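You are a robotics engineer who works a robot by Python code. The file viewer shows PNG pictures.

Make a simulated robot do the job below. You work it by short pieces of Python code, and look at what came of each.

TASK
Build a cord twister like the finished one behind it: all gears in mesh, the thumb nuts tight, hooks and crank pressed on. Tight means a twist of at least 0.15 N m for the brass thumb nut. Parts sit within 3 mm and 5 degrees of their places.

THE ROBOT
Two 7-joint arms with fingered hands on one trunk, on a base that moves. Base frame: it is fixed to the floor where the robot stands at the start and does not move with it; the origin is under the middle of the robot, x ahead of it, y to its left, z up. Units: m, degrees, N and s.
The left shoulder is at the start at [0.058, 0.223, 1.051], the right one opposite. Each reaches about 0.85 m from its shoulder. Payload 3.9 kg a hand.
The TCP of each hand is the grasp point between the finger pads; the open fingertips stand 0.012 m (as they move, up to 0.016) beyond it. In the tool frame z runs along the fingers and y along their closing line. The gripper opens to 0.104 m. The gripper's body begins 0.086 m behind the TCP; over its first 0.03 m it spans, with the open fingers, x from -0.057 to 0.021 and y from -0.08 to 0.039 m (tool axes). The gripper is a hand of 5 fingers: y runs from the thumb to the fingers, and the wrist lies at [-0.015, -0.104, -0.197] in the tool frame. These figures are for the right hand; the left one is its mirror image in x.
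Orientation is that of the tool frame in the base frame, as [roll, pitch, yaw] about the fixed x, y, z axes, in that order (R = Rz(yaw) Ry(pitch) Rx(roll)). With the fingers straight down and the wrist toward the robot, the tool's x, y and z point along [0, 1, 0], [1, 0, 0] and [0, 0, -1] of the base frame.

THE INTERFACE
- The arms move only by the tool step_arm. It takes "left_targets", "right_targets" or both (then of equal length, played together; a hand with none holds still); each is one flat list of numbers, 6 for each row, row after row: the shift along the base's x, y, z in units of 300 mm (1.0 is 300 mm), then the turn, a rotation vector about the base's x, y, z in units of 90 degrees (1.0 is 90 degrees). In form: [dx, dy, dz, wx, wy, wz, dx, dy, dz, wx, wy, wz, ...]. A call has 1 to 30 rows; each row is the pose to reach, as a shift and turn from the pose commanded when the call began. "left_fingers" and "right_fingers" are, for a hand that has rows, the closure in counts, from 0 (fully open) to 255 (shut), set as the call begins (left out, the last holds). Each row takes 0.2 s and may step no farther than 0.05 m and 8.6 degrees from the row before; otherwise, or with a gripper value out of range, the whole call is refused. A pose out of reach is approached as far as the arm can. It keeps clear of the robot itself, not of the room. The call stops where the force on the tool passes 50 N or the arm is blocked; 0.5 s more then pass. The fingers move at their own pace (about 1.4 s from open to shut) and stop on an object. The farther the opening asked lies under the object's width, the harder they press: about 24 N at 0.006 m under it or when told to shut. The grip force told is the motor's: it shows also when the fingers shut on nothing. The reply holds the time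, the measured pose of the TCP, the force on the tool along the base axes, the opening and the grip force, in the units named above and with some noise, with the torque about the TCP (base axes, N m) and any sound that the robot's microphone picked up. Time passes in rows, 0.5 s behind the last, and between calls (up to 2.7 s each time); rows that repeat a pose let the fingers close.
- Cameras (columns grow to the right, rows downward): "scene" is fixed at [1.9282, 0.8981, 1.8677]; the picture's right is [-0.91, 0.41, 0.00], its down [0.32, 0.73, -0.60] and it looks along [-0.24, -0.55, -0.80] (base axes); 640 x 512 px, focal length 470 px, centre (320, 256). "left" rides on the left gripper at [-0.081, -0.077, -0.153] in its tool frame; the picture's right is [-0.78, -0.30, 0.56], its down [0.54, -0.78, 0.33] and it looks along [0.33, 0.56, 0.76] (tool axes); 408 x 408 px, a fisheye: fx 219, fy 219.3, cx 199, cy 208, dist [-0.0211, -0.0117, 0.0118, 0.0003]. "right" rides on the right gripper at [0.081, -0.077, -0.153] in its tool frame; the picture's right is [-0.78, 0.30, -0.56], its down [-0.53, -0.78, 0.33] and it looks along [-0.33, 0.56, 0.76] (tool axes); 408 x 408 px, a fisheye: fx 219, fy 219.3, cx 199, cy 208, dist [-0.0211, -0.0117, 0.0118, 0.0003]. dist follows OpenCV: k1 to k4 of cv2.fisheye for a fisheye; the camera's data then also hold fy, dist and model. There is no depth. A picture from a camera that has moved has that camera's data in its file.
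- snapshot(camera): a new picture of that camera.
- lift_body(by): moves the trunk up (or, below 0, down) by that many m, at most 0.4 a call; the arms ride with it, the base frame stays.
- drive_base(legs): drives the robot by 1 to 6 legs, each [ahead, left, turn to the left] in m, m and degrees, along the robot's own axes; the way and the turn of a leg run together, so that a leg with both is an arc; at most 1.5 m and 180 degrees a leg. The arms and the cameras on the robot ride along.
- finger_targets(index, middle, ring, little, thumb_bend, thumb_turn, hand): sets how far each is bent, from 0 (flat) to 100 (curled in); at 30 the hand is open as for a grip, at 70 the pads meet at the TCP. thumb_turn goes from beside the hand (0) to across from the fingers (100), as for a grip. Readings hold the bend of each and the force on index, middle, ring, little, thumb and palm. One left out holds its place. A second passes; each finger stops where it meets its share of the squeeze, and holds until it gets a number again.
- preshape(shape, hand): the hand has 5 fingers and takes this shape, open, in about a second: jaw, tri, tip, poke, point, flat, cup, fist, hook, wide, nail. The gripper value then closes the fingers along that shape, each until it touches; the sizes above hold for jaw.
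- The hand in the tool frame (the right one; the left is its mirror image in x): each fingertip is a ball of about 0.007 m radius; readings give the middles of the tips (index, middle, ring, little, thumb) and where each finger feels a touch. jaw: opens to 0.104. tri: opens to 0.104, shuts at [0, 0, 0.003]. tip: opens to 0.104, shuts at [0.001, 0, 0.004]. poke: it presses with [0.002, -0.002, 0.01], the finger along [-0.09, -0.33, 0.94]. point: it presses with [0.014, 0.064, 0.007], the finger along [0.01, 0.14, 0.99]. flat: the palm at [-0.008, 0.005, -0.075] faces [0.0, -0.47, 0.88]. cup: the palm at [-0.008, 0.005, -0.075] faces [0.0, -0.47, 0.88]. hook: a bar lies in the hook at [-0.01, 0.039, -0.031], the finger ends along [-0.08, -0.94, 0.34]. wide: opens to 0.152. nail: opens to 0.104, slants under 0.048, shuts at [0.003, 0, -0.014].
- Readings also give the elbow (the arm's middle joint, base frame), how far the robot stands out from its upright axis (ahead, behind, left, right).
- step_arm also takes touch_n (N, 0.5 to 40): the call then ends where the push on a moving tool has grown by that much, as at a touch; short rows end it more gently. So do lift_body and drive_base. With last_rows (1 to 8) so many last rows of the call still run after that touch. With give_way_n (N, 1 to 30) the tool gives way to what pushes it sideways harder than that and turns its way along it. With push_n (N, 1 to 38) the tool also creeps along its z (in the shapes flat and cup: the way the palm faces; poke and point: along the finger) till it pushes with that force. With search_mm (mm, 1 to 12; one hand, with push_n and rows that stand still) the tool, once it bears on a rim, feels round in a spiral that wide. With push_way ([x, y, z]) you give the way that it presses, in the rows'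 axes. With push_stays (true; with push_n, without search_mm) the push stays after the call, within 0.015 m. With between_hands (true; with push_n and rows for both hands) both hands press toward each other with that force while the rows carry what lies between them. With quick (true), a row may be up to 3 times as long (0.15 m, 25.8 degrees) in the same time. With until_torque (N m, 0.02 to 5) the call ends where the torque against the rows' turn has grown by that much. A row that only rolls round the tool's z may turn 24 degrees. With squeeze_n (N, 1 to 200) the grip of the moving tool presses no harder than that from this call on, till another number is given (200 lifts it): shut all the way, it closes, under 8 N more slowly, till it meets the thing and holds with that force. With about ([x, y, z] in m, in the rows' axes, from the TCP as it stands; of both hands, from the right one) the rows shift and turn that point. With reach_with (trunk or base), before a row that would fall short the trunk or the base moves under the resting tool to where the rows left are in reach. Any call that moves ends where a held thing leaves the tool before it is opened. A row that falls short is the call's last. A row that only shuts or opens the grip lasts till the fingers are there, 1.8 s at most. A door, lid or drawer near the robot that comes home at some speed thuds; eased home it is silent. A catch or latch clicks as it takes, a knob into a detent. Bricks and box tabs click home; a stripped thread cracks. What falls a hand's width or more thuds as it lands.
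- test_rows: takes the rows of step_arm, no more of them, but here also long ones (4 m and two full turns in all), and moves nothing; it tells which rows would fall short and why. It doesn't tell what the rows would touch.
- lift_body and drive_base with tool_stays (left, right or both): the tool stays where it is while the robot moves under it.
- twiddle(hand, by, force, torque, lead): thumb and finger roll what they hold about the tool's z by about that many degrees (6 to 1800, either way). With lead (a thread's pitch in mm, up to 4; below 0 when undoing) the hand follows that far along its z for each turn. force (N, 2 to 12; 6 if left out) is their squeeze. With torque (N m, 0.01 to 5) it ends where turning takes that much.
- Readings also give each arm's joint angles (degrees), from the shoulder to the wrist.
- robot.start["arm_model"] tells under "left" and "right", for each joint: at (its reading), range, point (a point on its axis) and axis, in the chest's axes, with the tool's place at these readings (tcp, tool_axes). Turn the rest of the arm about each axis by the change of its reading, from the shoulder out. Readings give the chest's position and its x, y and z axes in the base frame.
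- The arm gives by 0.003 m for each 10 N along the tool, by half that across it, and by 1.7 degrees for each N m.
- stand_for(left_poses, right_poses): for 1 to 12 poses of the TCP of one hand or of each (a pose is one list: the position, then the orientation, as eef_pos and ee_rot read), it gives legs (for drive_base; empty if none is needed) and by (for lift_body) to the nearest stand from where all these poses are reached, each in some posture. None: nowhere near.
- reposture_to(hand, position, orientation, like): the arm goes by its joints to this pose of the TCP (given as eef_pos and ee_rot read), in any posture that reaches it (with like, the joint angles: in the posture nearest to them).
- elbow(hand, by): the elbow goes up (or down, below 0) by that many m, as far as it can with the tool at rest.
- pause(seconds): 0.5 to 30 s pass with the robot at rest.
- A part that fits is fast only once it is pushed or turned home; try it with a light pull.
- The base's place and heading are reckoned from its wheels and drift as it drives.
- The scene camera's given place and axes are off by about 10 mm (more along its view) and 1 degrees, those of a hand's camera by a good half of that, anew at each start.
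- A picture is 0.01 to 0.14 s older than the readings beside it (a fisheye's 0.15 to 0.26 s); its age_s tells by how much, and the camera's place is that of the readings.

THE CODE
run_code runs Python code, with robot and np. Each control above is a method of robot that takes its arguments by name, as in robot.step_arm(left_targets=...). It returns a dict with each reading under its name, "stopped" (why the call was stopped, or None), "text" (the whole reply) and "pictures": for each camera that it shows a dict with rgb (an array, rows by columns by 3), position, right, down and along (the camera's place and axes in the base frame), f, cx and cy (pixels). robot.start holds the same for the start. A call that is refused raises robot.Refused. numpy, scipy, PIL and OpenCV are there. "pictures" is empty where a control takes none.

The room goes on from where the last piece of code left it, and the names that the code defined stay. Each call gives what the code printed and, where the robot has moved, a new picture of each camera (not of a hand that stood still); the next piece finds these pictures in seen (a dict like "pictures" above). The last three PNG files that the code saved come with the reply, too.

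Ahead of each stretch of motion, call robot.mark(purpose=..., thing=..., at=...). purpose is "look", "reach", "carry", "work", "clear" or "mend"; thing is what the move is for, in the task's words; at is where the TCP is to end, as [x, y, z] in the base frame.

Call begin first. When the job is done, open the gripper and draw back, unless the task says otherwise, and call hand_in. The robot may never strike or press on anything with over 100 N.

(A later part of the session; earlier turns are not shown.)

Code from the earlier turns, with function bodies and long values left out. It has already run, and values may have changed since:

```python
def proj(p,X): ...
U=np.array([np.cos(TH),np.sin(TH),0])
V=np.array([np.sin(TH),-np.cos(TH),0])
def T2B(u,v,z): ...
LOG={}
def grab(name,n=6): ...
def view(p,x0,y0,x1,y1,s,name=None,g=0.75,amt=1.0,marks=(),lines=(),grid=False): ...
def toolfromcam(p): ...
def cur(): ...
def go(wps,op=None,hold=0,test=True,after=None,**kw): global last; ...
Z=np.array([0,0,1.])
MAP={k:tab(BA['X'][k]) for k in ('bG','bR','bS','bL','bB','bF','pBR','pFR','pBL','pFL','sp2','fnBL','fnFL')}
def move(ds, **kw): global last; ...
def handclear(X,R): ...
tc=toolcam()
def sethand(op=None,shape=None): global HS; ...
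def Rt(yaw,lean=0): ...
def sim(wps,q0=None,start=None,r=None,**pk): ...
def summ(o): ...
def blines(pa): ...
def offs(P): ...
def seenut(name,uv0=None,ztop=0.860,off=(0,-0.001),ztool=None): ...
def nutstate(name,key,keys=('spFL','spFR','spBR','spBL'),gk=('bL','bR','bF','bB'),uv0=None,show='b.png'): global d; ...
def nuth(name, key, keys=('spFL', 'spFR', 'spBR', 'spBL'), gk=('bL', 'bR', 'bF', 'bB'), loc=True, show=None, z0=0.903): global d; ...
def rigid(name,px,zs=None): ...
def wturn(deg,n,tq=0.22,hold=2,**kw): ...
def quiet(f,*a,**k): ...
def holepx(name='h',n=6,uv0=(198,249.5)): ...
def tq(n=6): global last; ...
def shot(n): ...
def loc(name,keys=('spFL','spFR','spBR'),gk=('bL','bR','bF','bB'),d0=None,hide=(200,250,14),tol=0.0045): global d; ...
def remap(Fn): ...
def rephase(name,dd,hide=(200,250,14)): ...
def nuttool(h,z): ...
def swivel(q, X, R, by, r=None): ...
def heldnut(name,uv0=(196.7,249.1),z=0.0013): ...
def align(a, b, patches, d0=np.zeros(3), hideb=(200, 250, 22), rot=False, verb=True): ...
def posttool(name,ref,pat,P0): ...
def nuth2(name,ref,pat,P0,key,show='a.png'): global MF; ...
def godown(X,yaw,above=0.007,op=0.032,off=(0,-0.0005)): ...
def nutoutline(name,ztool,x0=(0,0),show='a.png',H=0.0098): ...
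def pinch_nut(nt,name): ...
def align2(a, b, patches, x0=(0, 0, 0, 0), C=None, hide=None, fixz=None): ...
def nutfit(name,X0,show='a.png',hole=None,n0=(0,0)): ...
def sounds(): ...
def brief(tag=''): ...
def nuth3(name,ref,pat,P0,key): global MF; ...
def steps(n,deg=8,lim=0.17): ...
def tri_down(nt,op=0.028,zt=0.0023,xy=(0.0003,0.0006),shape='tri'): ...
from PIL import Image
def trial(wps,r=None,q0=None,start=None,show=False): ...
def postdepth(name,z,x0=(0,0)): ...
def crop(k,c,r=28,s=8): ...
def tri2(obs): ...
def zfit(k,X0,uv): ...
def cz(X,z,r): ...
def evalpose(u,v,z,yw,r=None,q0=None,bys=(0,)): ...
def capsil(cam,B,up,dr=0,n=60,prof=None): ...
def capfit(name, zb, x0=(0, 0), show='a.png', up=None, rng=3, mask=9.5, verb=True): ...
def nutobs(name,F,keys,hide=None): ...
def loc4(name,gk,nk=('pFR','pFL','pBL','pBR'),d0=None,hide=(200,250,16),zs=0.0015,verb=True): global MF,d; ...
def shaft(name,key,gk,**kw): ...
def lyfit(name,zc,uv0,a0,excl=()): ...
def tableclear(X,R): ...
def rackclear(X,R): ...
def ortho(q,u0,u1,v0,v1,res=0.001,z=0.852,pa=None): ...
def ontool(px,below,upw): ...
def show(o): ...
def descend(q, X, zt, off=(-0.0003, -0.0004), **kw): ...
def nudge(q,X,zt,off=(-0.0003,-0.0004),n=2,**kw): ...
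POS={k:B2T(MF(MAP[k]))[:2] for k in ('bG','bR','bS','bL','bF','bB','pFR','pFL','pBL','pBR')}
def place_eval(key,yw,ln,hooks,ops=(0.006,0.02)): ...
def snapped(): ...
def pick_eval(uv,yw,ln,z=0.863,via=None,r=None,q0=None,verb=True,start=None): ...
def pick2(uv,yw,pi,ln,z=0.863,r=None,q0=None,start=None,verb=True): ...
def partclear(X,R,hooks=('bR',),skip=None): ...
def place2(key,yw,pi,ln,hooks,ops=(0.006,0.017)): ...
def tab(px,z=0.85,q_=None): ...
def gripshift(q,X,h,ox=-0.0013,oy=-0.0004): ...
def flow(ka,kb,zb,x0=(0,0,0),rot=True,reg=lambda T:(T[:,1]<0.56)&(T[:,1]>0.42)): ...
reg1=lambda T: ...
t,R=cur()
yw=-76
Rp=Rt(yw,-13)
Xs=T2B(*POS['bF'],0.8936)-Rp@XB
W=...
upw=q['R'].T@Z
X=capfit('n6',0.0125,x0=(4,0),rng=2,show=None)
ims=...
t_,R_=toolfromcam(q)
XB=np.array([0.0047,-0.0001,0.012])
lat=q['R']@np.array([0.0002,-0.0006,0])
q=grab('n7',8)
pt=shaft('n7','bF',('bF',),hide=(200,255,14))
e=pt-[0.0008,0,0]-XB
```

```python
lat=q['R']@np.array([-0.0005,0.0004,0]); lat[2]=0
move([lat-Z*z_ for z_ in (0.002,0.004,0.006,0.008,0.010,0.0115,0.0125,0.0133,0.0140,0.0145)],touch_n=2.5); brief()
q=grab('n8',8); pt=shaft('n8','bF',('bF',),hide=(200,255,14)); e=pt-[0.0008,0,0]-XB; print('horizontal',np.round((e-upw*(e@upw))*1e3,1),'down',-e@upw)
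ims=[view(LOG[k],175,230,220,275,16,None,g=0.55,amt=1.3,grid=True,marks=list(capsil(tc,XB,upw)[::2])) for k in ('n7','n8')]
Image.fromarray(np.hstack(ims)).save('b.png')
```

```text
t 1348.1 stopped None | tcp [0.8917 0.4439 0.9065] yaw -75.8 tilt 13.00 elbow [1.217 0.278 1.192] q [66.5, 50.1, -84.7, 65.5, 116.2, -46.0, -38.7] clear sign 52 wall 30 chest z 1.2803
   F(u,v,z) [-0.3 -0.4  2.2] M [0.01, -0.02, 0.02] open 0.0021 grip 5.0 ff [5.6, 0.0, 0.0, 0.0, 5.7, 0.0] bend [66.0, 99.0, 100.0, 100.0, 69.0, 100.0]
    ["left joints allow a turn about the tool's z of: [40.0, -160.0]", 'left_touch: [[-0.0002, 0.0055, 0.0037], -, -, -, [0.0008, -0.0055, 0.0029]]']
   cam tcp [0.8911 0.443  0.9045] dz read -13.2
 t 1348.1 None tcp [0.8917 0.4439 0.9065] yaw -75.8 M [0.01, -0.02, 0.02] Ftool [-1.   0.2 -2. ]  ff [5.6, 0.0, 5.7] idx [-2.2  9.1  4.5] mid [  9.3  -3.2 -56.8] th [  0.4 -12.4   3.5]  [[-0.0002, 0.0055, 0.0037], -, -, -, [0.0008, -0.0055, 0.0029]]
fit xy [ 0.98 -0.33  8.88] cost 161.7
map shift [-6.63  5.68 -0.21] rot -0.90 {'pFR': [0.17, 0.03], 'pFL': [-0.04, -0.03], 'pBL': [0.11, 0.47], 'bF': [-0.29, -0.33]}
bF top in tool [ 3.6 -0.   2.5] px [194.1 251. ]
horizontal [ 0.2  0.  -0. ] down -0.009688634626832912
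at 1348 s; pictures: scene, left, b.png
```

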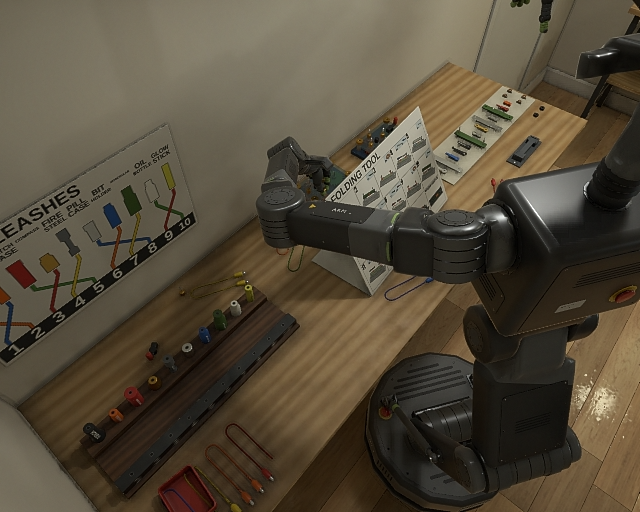

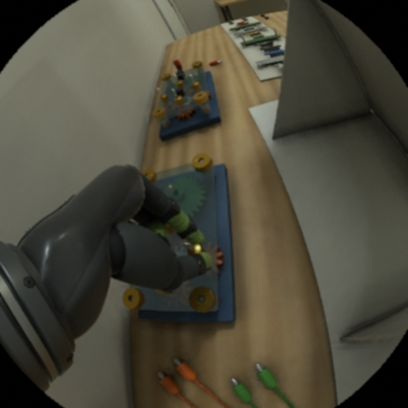

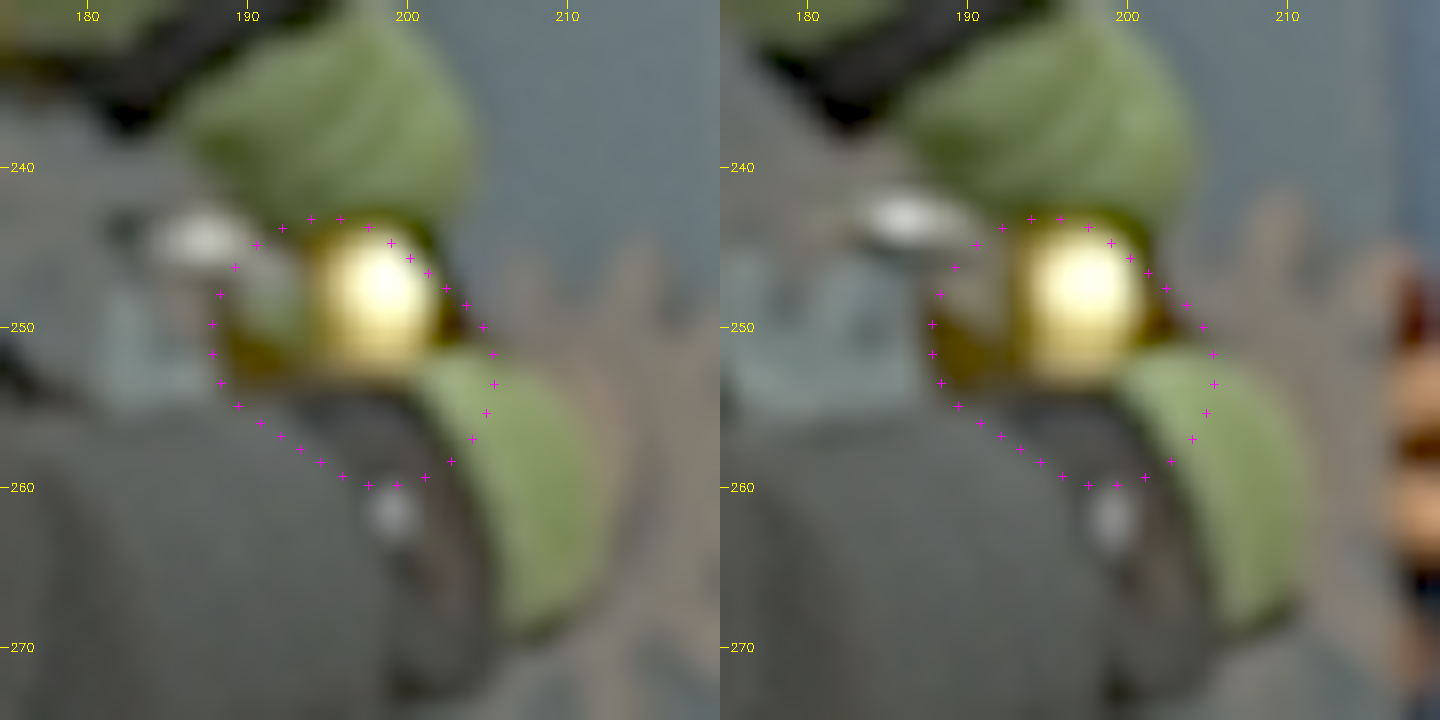

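```python
robot.mark(purpose='work',thing='hook',at=[float(x) for x in cur()[0]-Z*0.001])
move([-Z*z_ for z_ in (0.0005,0.001,0.001)],touch_n=2.5); brief()
q=grab('n9',8); pt=shaft('n9','bF',('bF',),hide=(200,255,14)); e=pt-[0.0008,0,0]-XB; print('horizontal',np.round((e-upw*(e@upw))*1e3,1),'down',-e@upw)
ims=[view(LOG[k],175,230,220,275,16,None,g=0.55,amt=1.3,grid=True,marks=list(capsil(tc,XB,upw)[::2])) for k in ('n8','n9')]
Image.fromarray(np.hstack(ims)).save('b.png')
```

```text
t 1348.9 stopped None | tcp [0.8894 0.4436 0.9061] yaw -75.8 tilt 12.90 elbow [1.217 0.278 1.192] q [66.4, 50.1, -84.7, 65.5, 116.2, -45.9, -38.8] clear sign 51 wall 30 chest z 1.2803
   F(u,v,z) [-0.4  1.3  1.5] M [0.01, -0.01, 0.02] open 0.0023 grip 5.0 ff [5.7, 0.1, 0.1, 0.0, 5.6, 0.1] bend [66.0, 99.0, 100.0, 100.0, 69.0, 100.0]
    ["left joints allow a turn about the tool's z of: [40.0, -20.0]", 'left_touch: [[0.001, 0.0061, 0.0034], -, -, -, [0.0009, -0.0059, 0.0017]]']
   cam tcp [0.8907 0.442  0.905 ] dz read -0.4
 t 1348.9 None tcp [0.8894 0.4436 0.9061] yaw -75.8 M [0.01, -0.01, 0.02] Ftool [ 0.8  0.7 -1.7]  ff [5.7, 0.1, 5.6] idx [-2.2  9.1  4.5] mid [  9.3  -3.2 -56.8] th [  0.2 -10.7   3.6]  [[0.001, 0.0061, 0.0034], -, -, -, [0.0009, -0.0059, 0.0017]]
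fit xy [ 0.84 -0.36  8.24] cost 168.3
map shift [-6.98  4.76  0.82] rot -0.94 {'pFR': [0.13, -0.03], 'pFL': [-0.1, -0.03], 'pBL': [0.3, 0.4], 'bF': [-0.28, -0.18]}
bF top in tool [ 3.6 -0.1  2. ] px [193.7 251. ]
horizontal [ 0.4 -0.1 -0.1] down -0.010210822492134165
at 1349 s; pictures: scene, b.png
```

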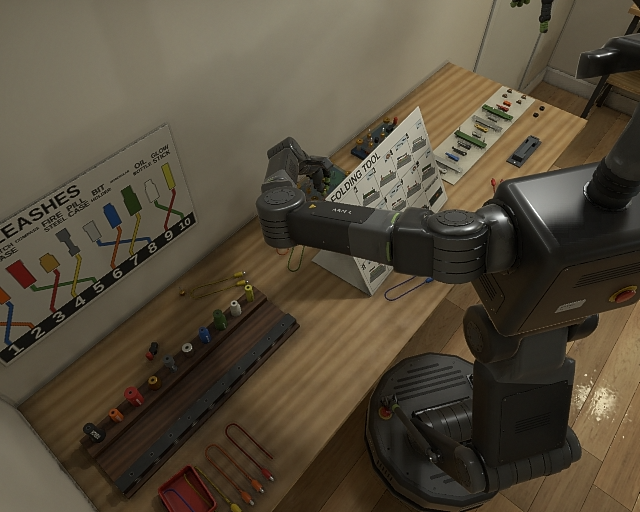

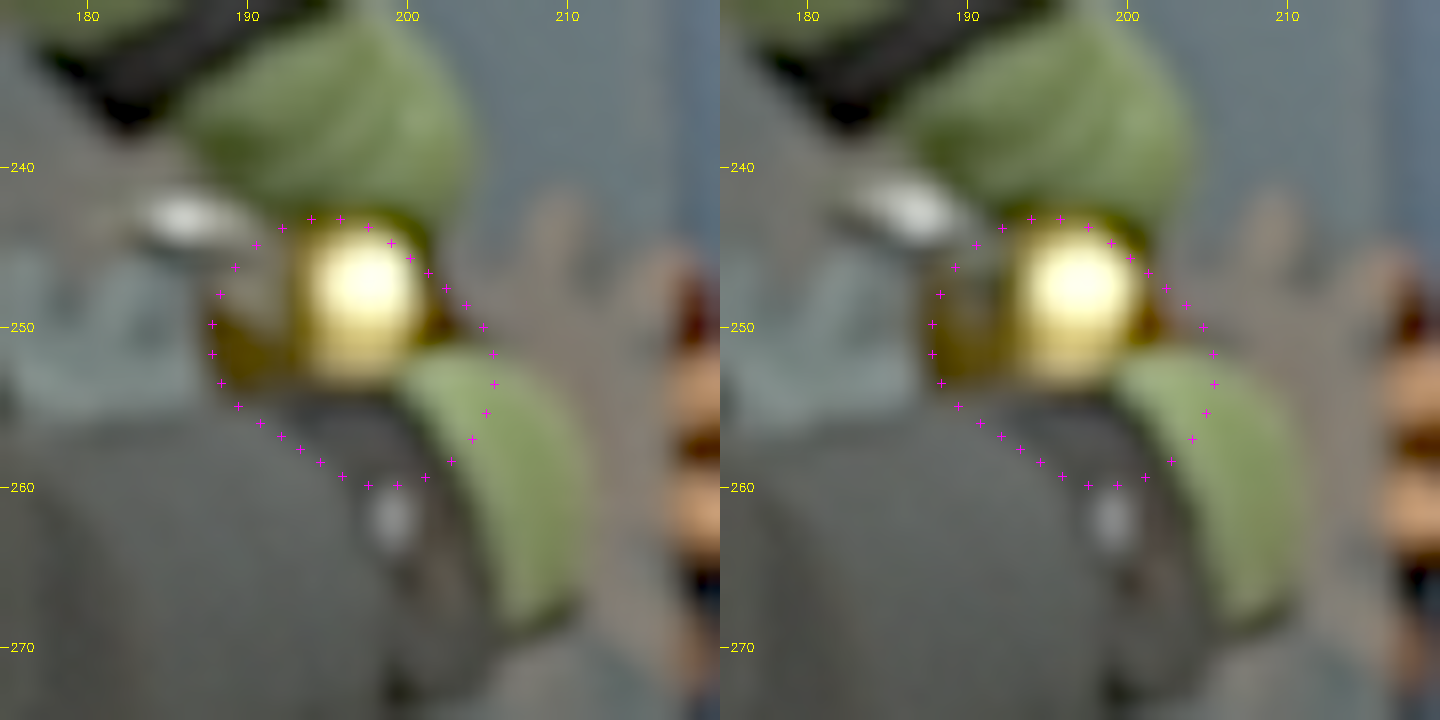

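```python
robot.mark(purpose='work',thing='hook',at=[float(x) for x in cur()[0]+Z*0.003])
dl=q['R']@np.array([0.0029,0.0003,-0.0036]); print(np.round(dl*1e3,1))
move([dl*0,dl*0.7,dl,dl],op=0.017); brief(); sethand(0.017)
q=grab('n10',8); pt=shaft('n10','bF',('bF',),hide=(200,255,14)); Xe=pt-[0.0008,0,0]-upw*0.0079; print('expected',np.round(Xe*1e3,1))
X=capfit('n10',-Xe@upw,x0=Xe[:2]*1e3,rng=1); print(np.round(q['R'].T@gripshift(q,Xe,0.0098,ox=-0.0005)*1e3,1),np.round(q['R'].T@gripshift(q,X,0.0098,ox=-0.0005)*1e3,1))
```

```text
[ 1.8 -3.2  2.9]
t 1350.8 stopped None | tcp [0.8914 0.4468 0.9081] yaw -75.8 tilt 13.00 elbow [1.219 0.277 1.188] q [66.6, 49.9, -84.4, 64.7, 116.5, -46.6, -39.4] clear sign 52 wall 27 chest z 1.2803
   F(u,v,z) [ 0.4 -0.2 -0.5] M [0.03, 0.03, -0.01] open 0.0159 grip 0.1 ff [0.0, 0.0, 0.1, 0.1, 0.1, 0.1] bend [63.0, 93.0, 95.0, 96.0, 64.0, 100.0]
    ["left joints allow a turn about the tool's z of: [40.0, -160.0]"]
   cam tcp [0.8923 0.4469 0.9067] dz read 2.0
 t 1350.8 None tcp [0.8914 0.4468 0.9081] yaw -75.8 M [0.03, 0.03, -0.01] Ftool [ 0.  -0.4  0.5]  ff [0.0, 0.0, 0.1] idx [-0.7 15.3  3.9] mid [  7.8  -4.6 -47.5] th [ -0.6 -17.2   3.3] 
fit xy [ 0.31 -0.23  6.73] cost 168.5
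map shift [-6.24  6.18  1.26] rot -0.74 {'pFR': [-0.03, -0.12], 'pFL': [-0.04, 0.02], 'pBL': [0.52, -0.02], 'bF': [-0.15, 0.09]}
bF top in tool [ 0.2 -0.   4. ] px [198.1 249.6]
expected [ 1.2 -0.1 11.7]
n10 cap bottom in tool [ 1.5  1.2 11.7] score 0.165 n 49
[-0.5  0.4 -1.4] [-0.2  1.6 -1.5]
at 1351 s; pictures: scene, left, a.png
```

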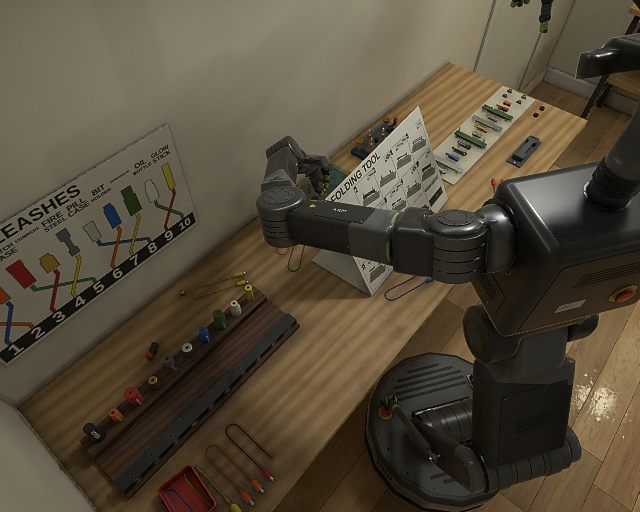

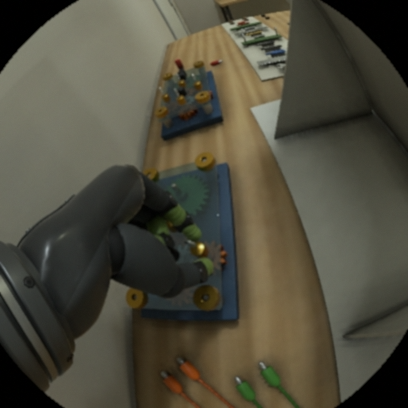

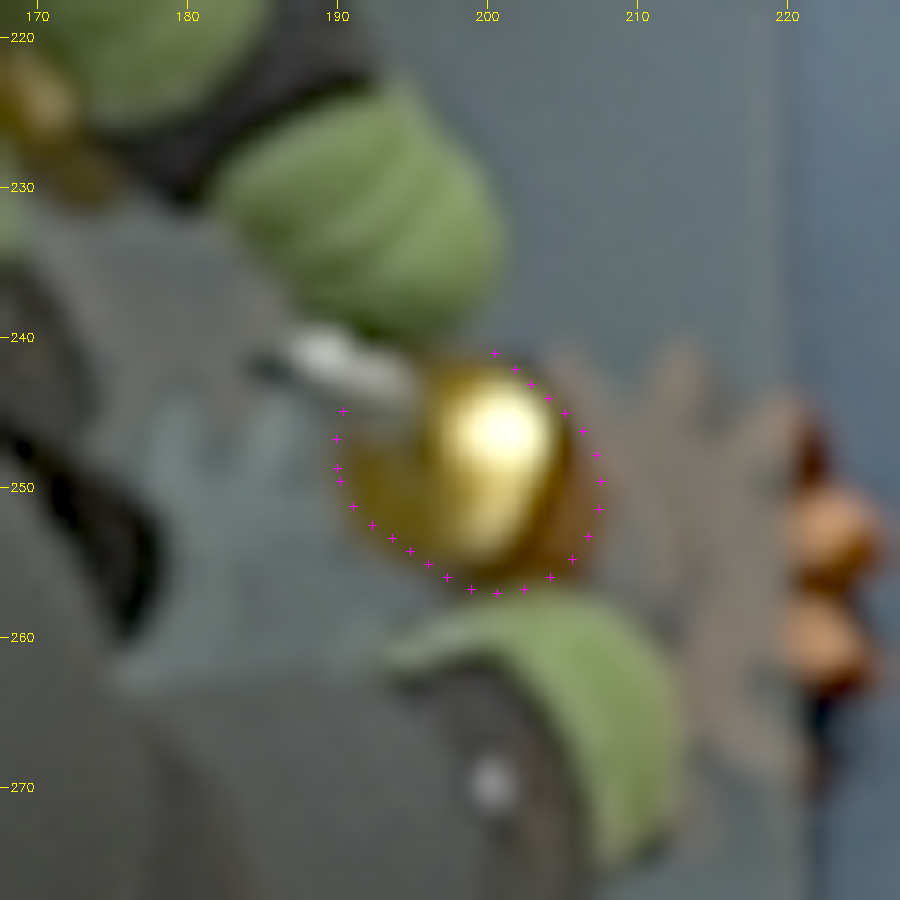

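```python
dl=q['R']@np.array([0.0,0.0008,0]); dl[2]=0.0022
move([dl,dl]); 
q=grab('n11',8); pt=shaft('n11','bF',('bF',),hide=(200,255,14)); Xe=pt-[0.0008,0,0]-upw*0.0064; print('expected',np.round(Xe*1e3,1))
X=capfit('n11',-Xe@upw,x0=Xe[:2]*1e3,rng=1); e=q['R'].T@gripshift(q,(X+Xe)/2,0.0095,ox=-0.0005); print(np.round(e*1e3,1))
if abs(e[0]-0.225*e[2])<0.0011 and abs(e[1])<0.002 and -0.002<e[2]<0.0013:
    move([[0,0,0]]*3,left_fingers=255,squeeze_n=6); brief()
    q=grab('n12',8); pt=shaft('n12','bF',('bF',),hide=(200,255,14)); view(q,175,230,220,275,18,'b.png',g=0.55,amt=1.3,grid=True)
```

```text
t 1351.4 stopped None | tcp [0.8903 0.4479 0.9102] yaw -75.8 tilt 12.90 elbow [1.221 0.279 1.192] q [66.9, 49.9, -84.3, 64.6, 116.3, -46.8, -39.1] clear sign 55 wall 26 chest z 1.2803
   F(u,v,z) [ 0.1  0.4 -0.6] M [0.01, 0.0, 0.03] open 0.0159 grip 0.0 ff [0.0, 0.1, 0.0, 0.0, 0.0, 0.1] bend [63.0, 93.0, 95.0, 96.0, 64.0, 100.0]
    ["left joints allow a turn about the tool's z of: [40.0, -160.0]"]
   cam tcp [0.8915 0.4472 0.9078] dz read 2.1
fit xy [ 0.89 -0.29  8.2 ] cost 170.9
map shift [-6.42  5.91  0.3 ] rot -0.87 {'pFR': [0.05, -0.02], 'pFL': [-0.06, 0.11], 'pBL': [0.46, 0.1], 'bF': [-0.25, -0.29]}
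bF top in tool [ 0.4 -0.9  6.1] px [199.5 251. ]
expected [ 1.1 -0.9 12.3]
n11 cap bottom in tool [ 0.7 -0.3 12.4] score 0.161 n 47
[-0.7 -0.2 -0.5]
t 1352.9 stopped None | tcp [0.8903 0.4478 0.9099] yaw -75.8 tilt 13.00 elbow [1.221 0.279 1.192] q [66.8, 49.9, -84.3, 64.6, 116.3, -46.8, -39.1] clear sign 55 wall 26 chest z 1.2803
   F(u,v,z) [ 0.  -0.4 -0.4] M [0.0, -0.03, -0.01] open 0.0071 grip 5.9 ff [6.2, 0.0, 0.0, 0.0, 6.3, 0.1] bend [66.0, 98.0, 100.0, 100.0, 68.0, 100.0]
    ["left joints allow a turn about the tool's z of: [40.0, -160.0]", 'left_mean force: [0.11, -0.01, 0.06]', 'left_touch: [[0.0005, 0.0062, 0.0038], -, -, -, [-0.0004, -0.0067, 0.0041]]']
   cam tcp [0.8915 0.4471 0.9076] dz read -0.3
 t 1352.9 None tcp [0.8903 0.4478 0.9099] yaw -75.8 M [0.0, -0.03, -0.01] Ftool [-0.3 -0.1  0.5] [ 0.1 -0.1 -0.1] ff [6.2, 0.0, 6.3] idx [-1.8 11.   3.8] mid [  8.1  -4.6 -54.9] th [ -0.2 -11.9   3.1]  [[0.0005, 0.0062, 0.0038], -, -, -, [-0.0004, -0.0067, 0.0041]]
fit xy [ 0.88 -0.3   8.47] cost 135.8
map shift [-6.36  5.91 -0.6 ] rot -0.91 {'pFR': [0.06, -0.05], 'pFL': [-0.07, 0.08], 'pBL': [0.44, 0.16], 'bF': [-0.27, -0.26]}
bF top in tool [ 0.7 -1.   6.8] px [199.8 251.3]
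at 1353 s; pictures: scene, left, a.png, b.png
```

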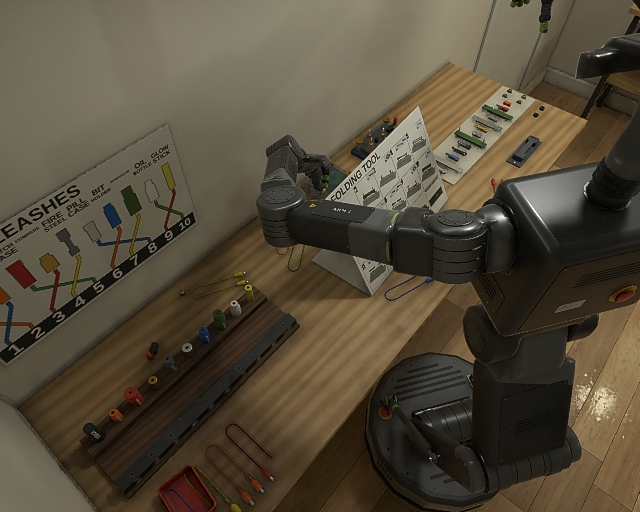

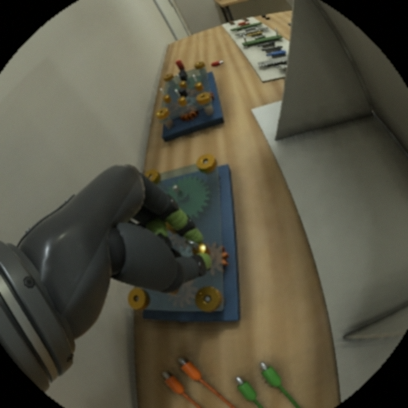

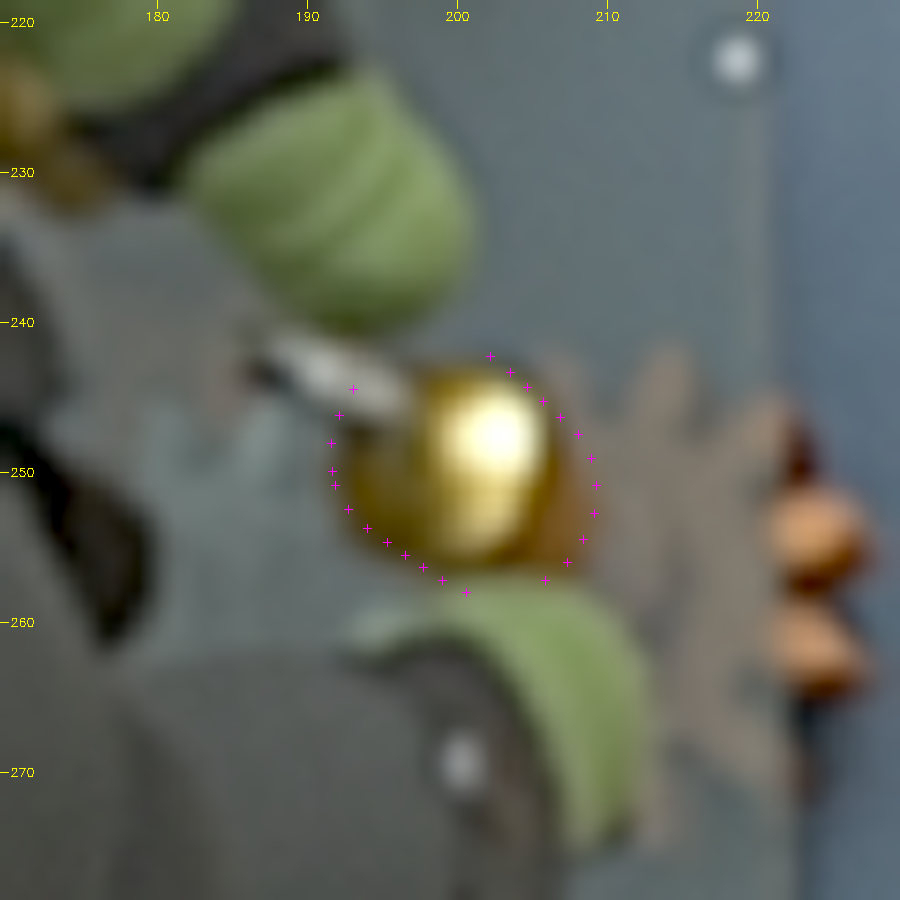

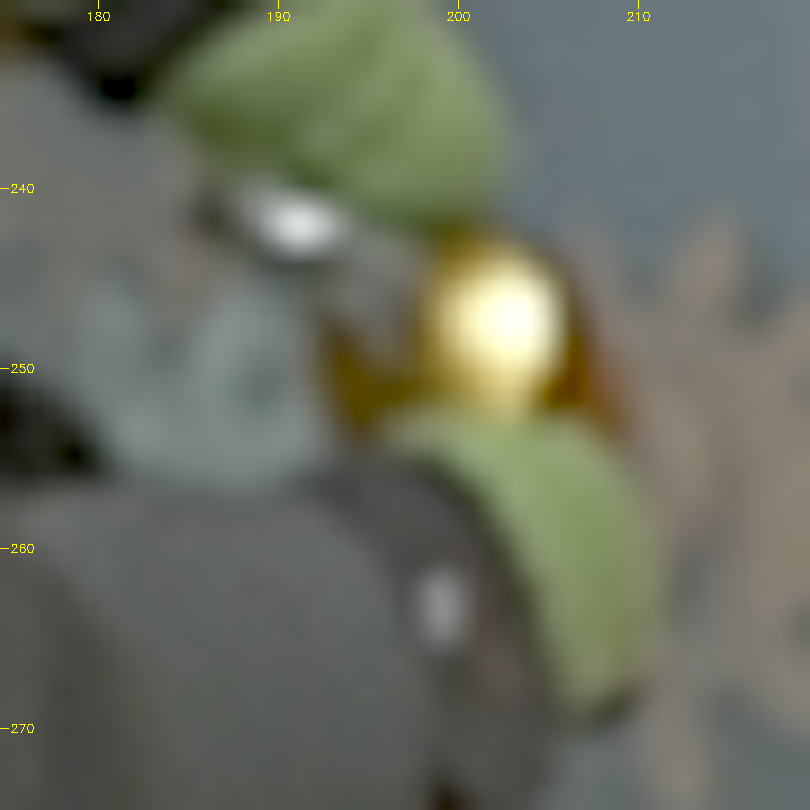

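```python
robot.mark(purpose='work',thing='hook',at=[float(x) for x in cur()[0]-Z*0.003])
move([-Z*z_ for z_ in (0.0015,0.003,0.004)],touch_n=5); brief()
q=grab('n13',8); pt=shaft('n13','bF',('bF',),hide=(200,255,14))
ims=[view(LOG[k],175,230,220,275,16,None,g=0.55,amt=1.3,grid=True) for k in ('n12','n13')]
Image.fromarray(np.hstack(ims)).save('b.png')
```

```text
t 1353.9 stopped None | tcp [0.8919 0.448  0.9087] yaw -75.8 tilt 12.90 elbow [1.22  0.277 1.191] q [66.5, 49.7, -84.1, 64.2, 116.4, -46.7, -39.5] clear sign 54 wall 26 chest z 1.2803
   F(u,v,z) [0.6 1.  3.4] M [0.03, -0.02, -0.02] open 0.0075 grip 5.7 ff [6.6, 0.1, 0.0, 0.0, 7.3, 0.0] bend [66.0, 100.0, 100.0, 100.0, 68.0, 100.0]
    ["left joints allow a turn about the tool's z of: [40.0, -160.0]", 'heard: snap', 'left_touch: [[-0.0005, 0.0055, 0.0039], -, -, -, [-0.0015, -0.007, 0.004]]']
   cam tcp [0.8909 0.4464 0.9046] dz read -1.2
 t 1353.9 None tcp [0.8919 0.448  0.9087] yaw -75.8 M [0.03, -0.02, -0.02] Ftool [ 0.3 -0.3 -3.6]  ff [6.6, 0.1, 7.3] idx [-1.8 11.   3.8] mid [  7.7  -2.1 -59.1] th [ -0.2 -11.9   3.1]  [[-0.0005, 0.0055, 0.0039], -, -, -, [-0.0015, -0.007, 0.004]]
   !! ['heard: snap']
fit xy [ 0.45 -0.1   7.42] cost 169.5
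map shift [-6.99  5.17 -1.45] rot -0.86 {'pFR': [0.02, -0.1], 'pFL': [-0.1, -0.04], 'pBL': [0.27, 0.12], 'bF': [-0.1, 0.01]}
bF top in tool [ 0.1 -0.9  4.7] px [198.9 250.5]
at 1354 s; pictures: scene, b.png
```

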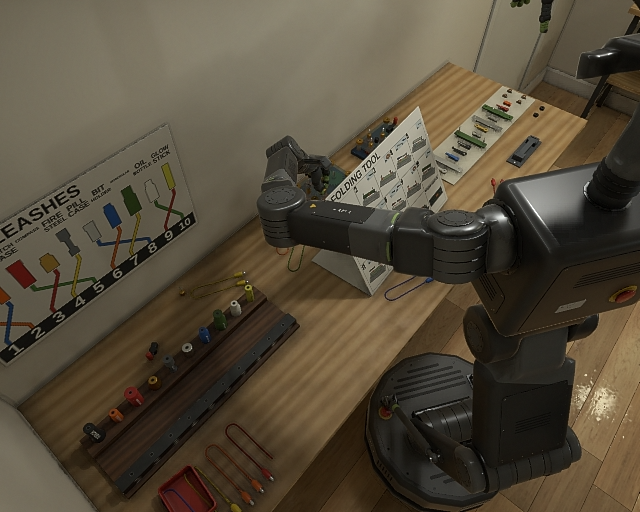

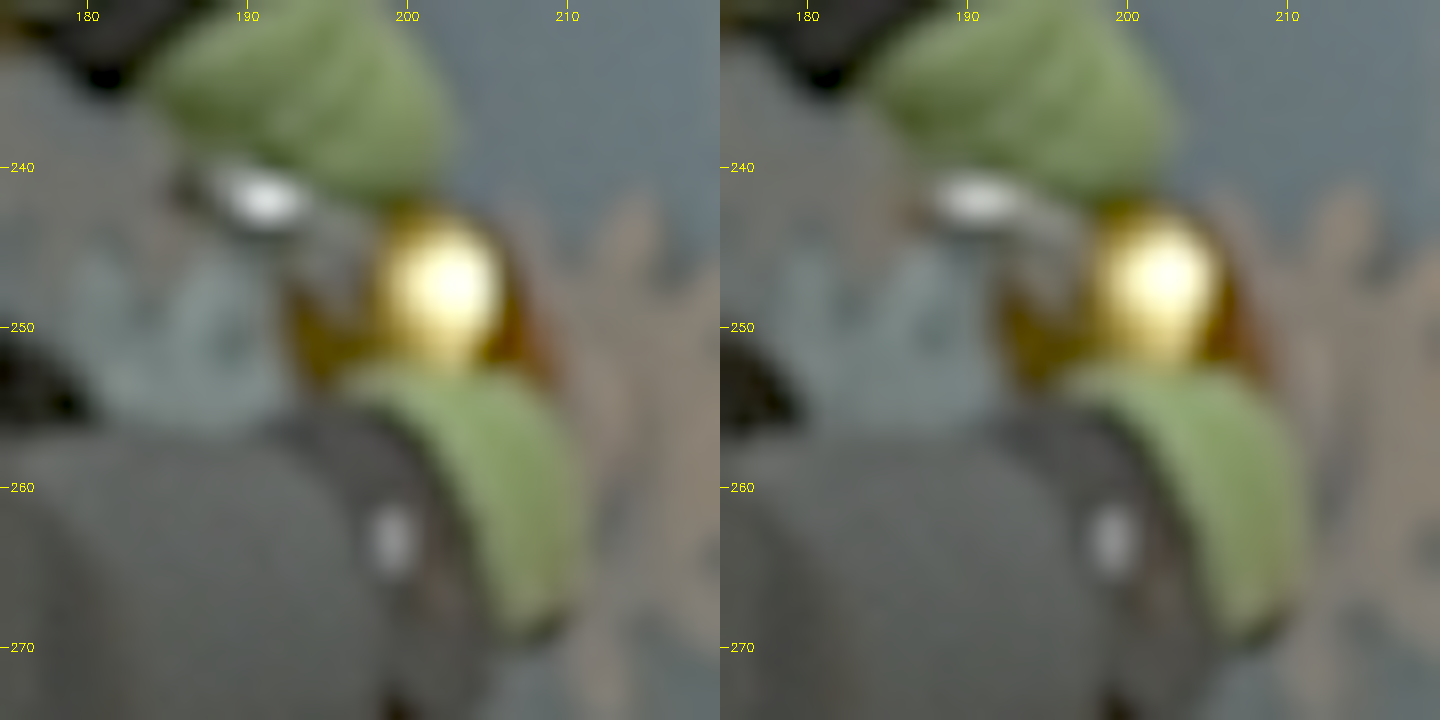

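```python
move([Z*z_ for z_ in (0.0015,0.0025,0.0033,0.004,0.004)],touch_n=6); brief()
q=grab('n14',8); pt=shaft('n14','bF',('bF',),hide=(200,255,14))
ims=[view(LOG[k],175,230,220,275,16,None,g=0.55,amt=1.3,grid=True) for k in ('n13','n14')]
Image.fromarray(np.hstack(ims)).save('b.png')
```

```text
t 1355.0 stopped None | tcp [0.8911 0.4471 0.9085] yaw -75.8 tilt 12.90 elbow [1.22  0.282 1.192] q [66.7, 50.0, -84.2, 64.8, 116.1, -46.8, -38.9] clear sign 55 wall 27 chest z 1.2803
   F(u,v,z) [ 0.3 -0.1  0.6] M [-0.01, -0.02, -0.01] open 0.0075 grip 6.1 ff [6.2, 0.0, 0.0, 0.0, 6.3, 0.1] bend [66.0, 100.0, 100.0, 100.0, 68.0, 100.0]
    ["left joints allow a turn about the tool's z of: [40.0, -160.0]", 'left_touch: [[-0.0002, 0.0056, 0.0044], -, -, -, [-0.0008, -0.0052, 0.0038]]']
   cam tcp [0.8925 0.4464 0.9079] dz read -0.2
 t 1355.0 None tcp [0.8911 0.4471 0.9085] yaw -75.8 M [-0.01, -0.02, -0.01] Ftool [-0.2 -0.3 -0.6]  ff [6.2, 0.0, 6.3] idx [-1.8 11.   3.8] mid [  7.7  -2.1 -59.1] th [ -0.2 -11.9   3.1]  [[-0.0002, 0.0056, 0.0044], -, -, -, [-0.0008, -0.0052, 0.0038]]
fit xy [ 0.47 -0.18  7.13] cost 173.5
map shift [-5.69  5.58  0.22] rot -0.99 {'pFR': [-0.0, -0.13], 'pFL': [-0.05, -0.02], 'pBL': [0.3, 0.06], 'bF': [-0.14, 0.07]}
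bF top in tool [ 0.9 -0.5  6.2] px [199.  250.8]
at 1355 s; pictures: scene, b.png
```

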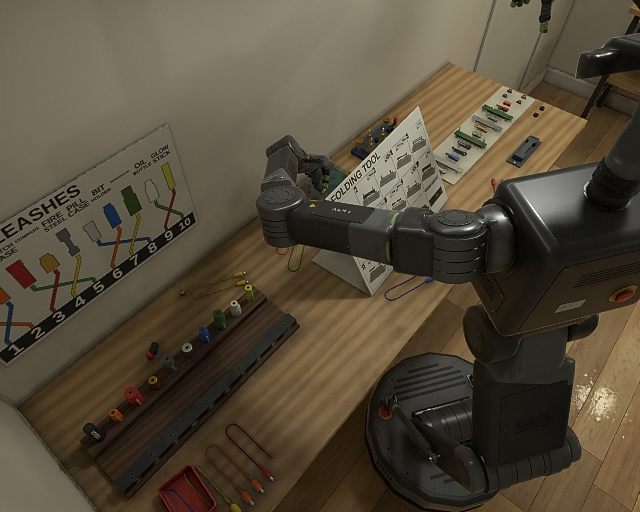

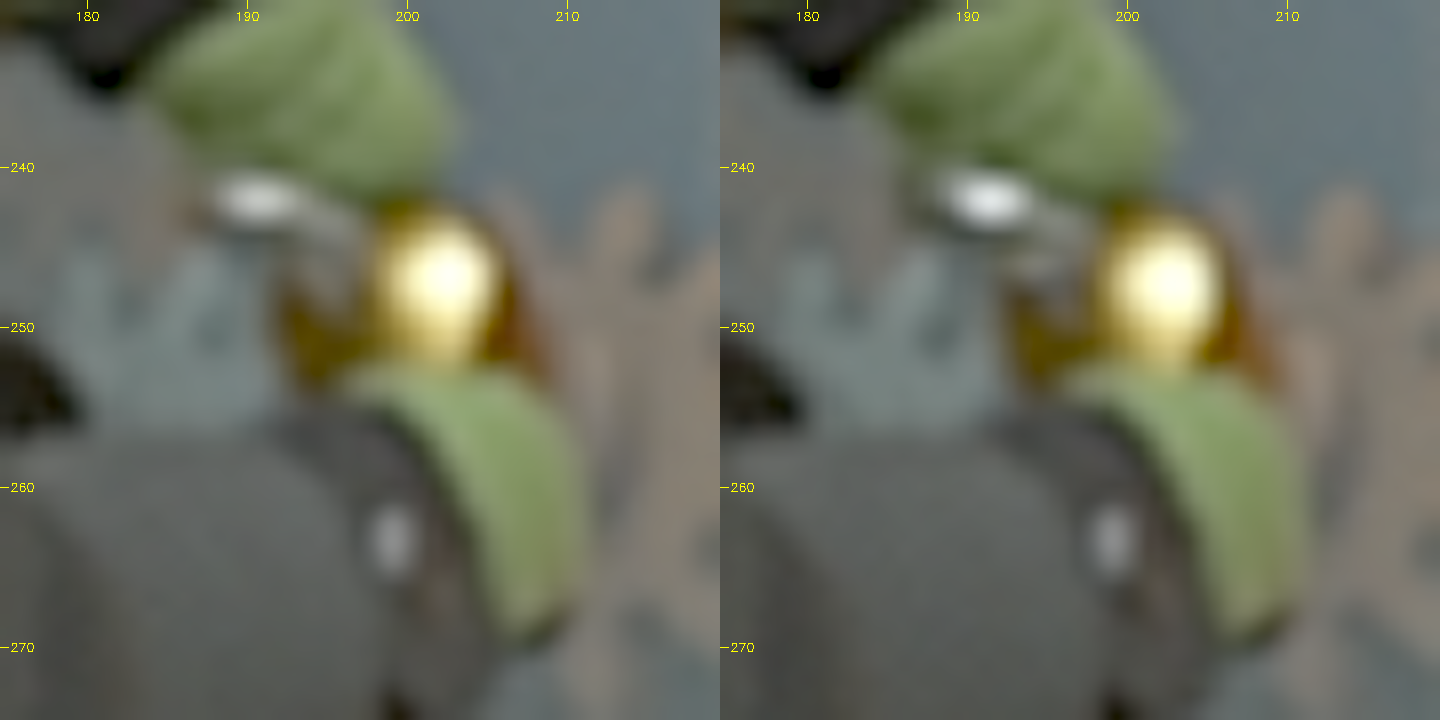

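```python
move([Z*z_ for z_ in (0.001,0.002,0.003,0.003)],touch_n=2.8); brief()
q=grab('n15',8); pt=shaft('n15','bF',('bF',),hide=(200,255,14))
ims=[view(LOG[k],175,230,220,275,16,None,g=0.55,amt=1.3,grid=True) for k in ('n14','n15')]
Image.fromarray(np.hstack(ims)).save('b.png')
```

```text
t 1356.4 stopped stopped in row 4 (left hand): the force on the tool changed by as much as was asked; the commanded pose now lies on the row's line, as far along as the tool got | tcp [0.8912 0.4479 0.914 ] yaw -75.8 tilt 13.00 elbow [1.221 0.28  1.195] q [67.0, 50.2, -84.1, 65.3, 116.0, -47.0, -38.5] clear sign 57 wall 26 chest z 1.2803
   F(u,v,z) [0.  0.2 1.8] M [0.0, -0.01, -0.02] open 0.0069 grip 6.3 ff [4.2, 0.0, 0.1, 0.1, 4.3, 0.0] bend [70.0, 100.0, 100.0, 100.0, 68.0, 100.0]
    ["left joints allow a turn about the tool's z of: [40.0, -160.0]", "stopped in row 4 (left hand): the force on the tool changed by as much as was asked; the commanded pose now lies on the row's line, as far along as the tool got", 'left_touch: [[-0.001, 0.0021, 0.004], -, -, -, [0.0004, -0.003, 0.004]]']
   cam tcp [0.8923 0.447  0.9125] dz read 5.5
 t 1356.4 stopped in row 4 (left hand): the force on the tool changed by as much as was asked; the commanded pose now lies on the row's line, as far along as the tool got tcp [0.8912 0.4479 0.914 ] yaw -75.8 M [0.0, -0.01, -0.02] Ftool [-0.2  0.  -1.8]  ff [4.2, 0.0, 4.3] idx [-1.6  6.7  3.3] mid [  7.9  -3.1 -57.8] th [-0.3 -8.4  1.9]  [[-0.001, 0.0021, 0.004], -, -, -, [0.0004, -0.003, 0.004]]
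fit xy [ 0.45 -0.53  8.24] cost 114.6
map shift [-6.16  6.24  0.66] rot -0.91 {'pFR': [0.01, -0.11], 'pFL': [0.02, -0.01], 'pBL': [0.34, 0.01], 'bF': [-0.43, 0.09]}
bF top in tool [ 1.8 -0.3 10.1] px [200.7 251.9]
at 1356 s; pictures: scene, left, b.png
```

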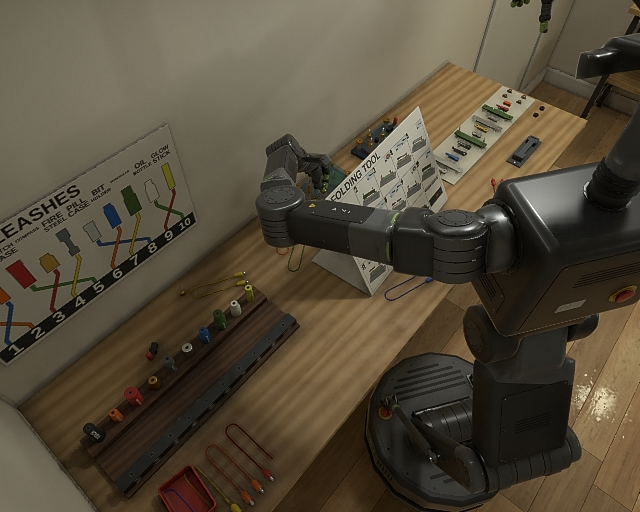

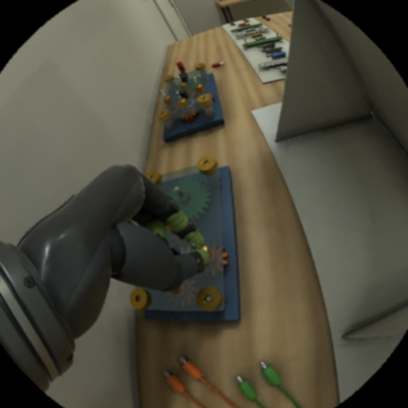

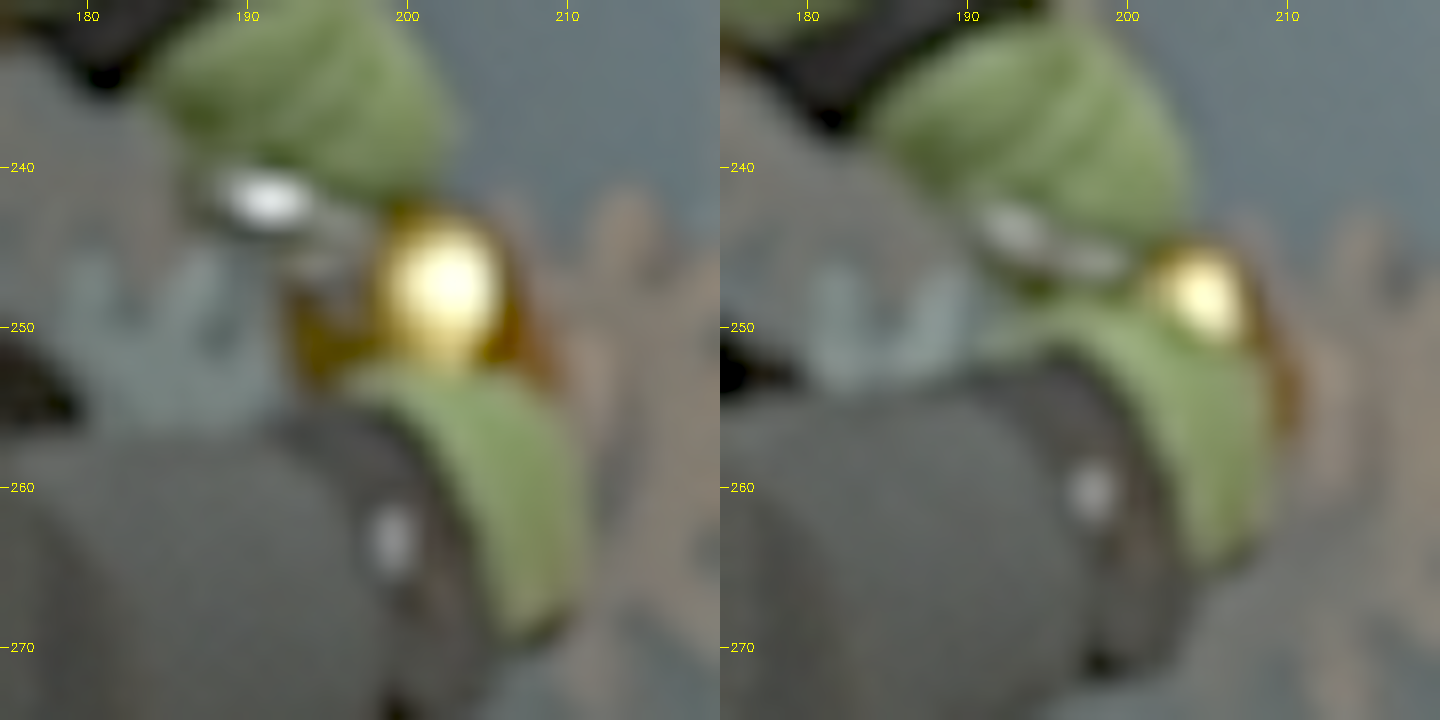

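```python
robot.mark(purpose='clear',thing='hook',at=[float(x) for x in cur()[0]+Z*0.05])
move([[0,0,0]],op=0.02); brief(); sethand(0.022)
q=grab('n16',8); pt=shaft('n16','bF',('bF',),hide=(200,255,14)); Xe=pt-[0.0008,0,0]-upw*0.0079; print('expected',np.round(Xe*1e3,1)); X=capfit('n16',-Xe@upw,x0=Xe[:2]*1e3,rng=1)
t,R=cur(); H2=T2B(1.3673,0.5209,0.863)
for yw,ln in [(-20,10),(-15,10),(-20,12),(-25,12),(-10,10)]:
    R2=Rt(yw,ln); W=[(t+Z*0.05,R),(T2B(1.1,0.455,0.99),Rt(-42,0)),(H2+Z*0.10-V*0.03-U*0.05,Rt(yw,ln)),(H2+Z*0.055-V*0.012,R2)]
    o=sim(W+[(H2+Z*0.03,R2),(H2,R2)]); print(yw,ln,len(o),summ(o),np.round(handclear(H2,R2)[1]*1e3,1))
    if yw==-20 and ln==10: show(o)
```

```text
t 1358.7 stopped None | tcp [0.8902 0.4479 0.9173] yaw -75.8 tilt 12.90 elbow [1.222 0.282 1.197] q [67.5, 50.4, -84.1, 65.6, 115.7, -47.4, -38.0] clear sign 59 wall 26 chest z 1.2803
   F(u,v,z) [ 0.3 -0.3 -0.2] M [-0.01, 0.01, -0.02] open 0.02 grip 0.1 ff [0.0, 0.1, 0.1, 0.0, 0.1, 0.0] bend [62.0, 93.0, 95.0, 96.0, 63.0, 100.0]
    ["left joints allow a turn about the tool's z of: [40.0, -160.0]", 'left_mean force: [-0.01, -0.01, 0.39]']
   cam tcp [0.8919 0.4476 0.9168] dz read 3.3
 t 1358.7 None tcp [0.8902 0.4479 0.9173] yaw -75.8 M [-0.01, 0.01, -0.02] Ftool [-0.2 -0.4  0.2] [-0.1  0.  -0.4] ff [0.0, 0.1, 0.1] idx [ 0.3 17.4  4. ] mid [  7.   -3.7 -48. ] th [ -1.  -17.3   2.5] 
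fit xy [ 0.62 -0.42  9.59] cost 125.8
map shift [-5.36  6.07  1.85] rot -0.83 {'pFR': [-0.08, -0.05], 'pFL': [0.06, 0.32], 'pBL': [0.46, -0.16], 'bF': [-0.29, -0.05]}
bF top in tool [ 2.  -1.6 13.3] px [202.9 253.9]
expected [ 2.9 -1.6 21. ]
n16 cap bottom in tool [ 2.4 -0.9 21.1] score 0.145 n 46
-20 10 17 sign 38 wall -5 self 300 err 0.000 lim 38 endq [  63   87 -109   66  110  -10  -15] -4.9
    [0.892 0.448 0.938] -76 [ 69  51 -84  67 115 -49 -36] [1.23 0.28 1.2 ] [60. 26.] 300 0.0
    [0.906 0.448 0.963] -74 [ 72  55 -85  72 113 -49 -32] [1.24 0.28 1.22] [62. 30.] 309 0.0
    [0.939 0.449 0.972] -68 [ 74  62 -87  80 107 -45 -22] [1.28 0.27 1.23] [55. 32.] 323 0.0
    [0.976 0.451 0.976] -62 [ 75  69 -89  87 101 -42 -13] [1.31 0.25 1.24] [49. 35.] 331 0.0
    [1.014 0.452 0.98 ] -56 [ 76  75 -91  93  94 -40  -5] [1.34 0.24 1.25] [44. 38.] 331 0.0
    [1.052 0.453 0.985] -50 [ 76  81 -92  98  86 -38   4] [1.37 0.22 1.26] [40. 41.] 325 0.0
    [1.09  0.455 0.988] -44 [ 76  86 -92 101  79 -38  12] [1.39 0.2  1.27] [38. 45.] 323 0.0
    [1.127 0.46  0.987] -39 [ 75  90 -93 102  76 -37  15] [1.4  0.18 1.27] [43. 44.] 329 0.0
    [1.164 0.466 0.982] -35 [ 75  93 -94 101  74 -36  16] [1.41 0.17 1.28] [59. 41.] 340 0.0
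    [1.202 0.472 0.977] -32 [ 74  96 -94 100  73 -35  17] [1.42 0.15 1.28] [79. 38.] 353 0.0
    [1.239 0.478 0.973] -28 [ 73  98 -95  98  71 -33  17] [1.43 0.14 1.29] [103.  35.] 360 0.0
    [1.276 0.484 0.968] -24 [ 72  99 -96  95  70 -32  18] [1.43 0.14 1.29] [129.  30.] 360 0.0
    [1.312 0.491 0.96 ] -20 [ 72 100 -98  91  69 -29  20] [1.43 0.13 1.29] [155.  25.] 359 0.0
    [1.342 0.5   0.941] -20 [  70   98 -101   85   77  -24   12] [1.43 0.14 1.29] [186.  16.] 360 0.0
    [1.362 0.511 0.914] -20 [  68   95 -104   76   88  -18    2] [1.42 0.16 1.28] [214.   5.] 361 0.0
    [1.367 0.521 0.88 ] -20 [  65   89 -108   69  102  -12   -9] [1.4  0.18 1.26] [233.  -5.] 360 0.0
    [1.367 0.521 0.863] -20 [  63   87 -109   66  110  -10  -15] [1.4  0.19 1.26] [239.  -5.] 359 0.0
-15 10 17 sign 38 wall -6 self 300 err 0.000 lim 38 endq [  63   87 -109   68   83  -11   15] -6.1
-20 12 17 sign 38 wall -4 self 300 err 0.000 lim 38 endq [  63   87 -109   68   91   -9    2] -3.9
-25 12 17 sign 38 wall -4 self 300 err 0.000 lim 37 endq [  63   87 -110   66  123   -9  -33] -4.0
-10 10 17 sign 38 wall -8 self 300 err 0.000 lim 38 endq [  64   87 -109   70   66  -14   36] -7.8
at 1359 s; pictures: scene, left, a.png
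```

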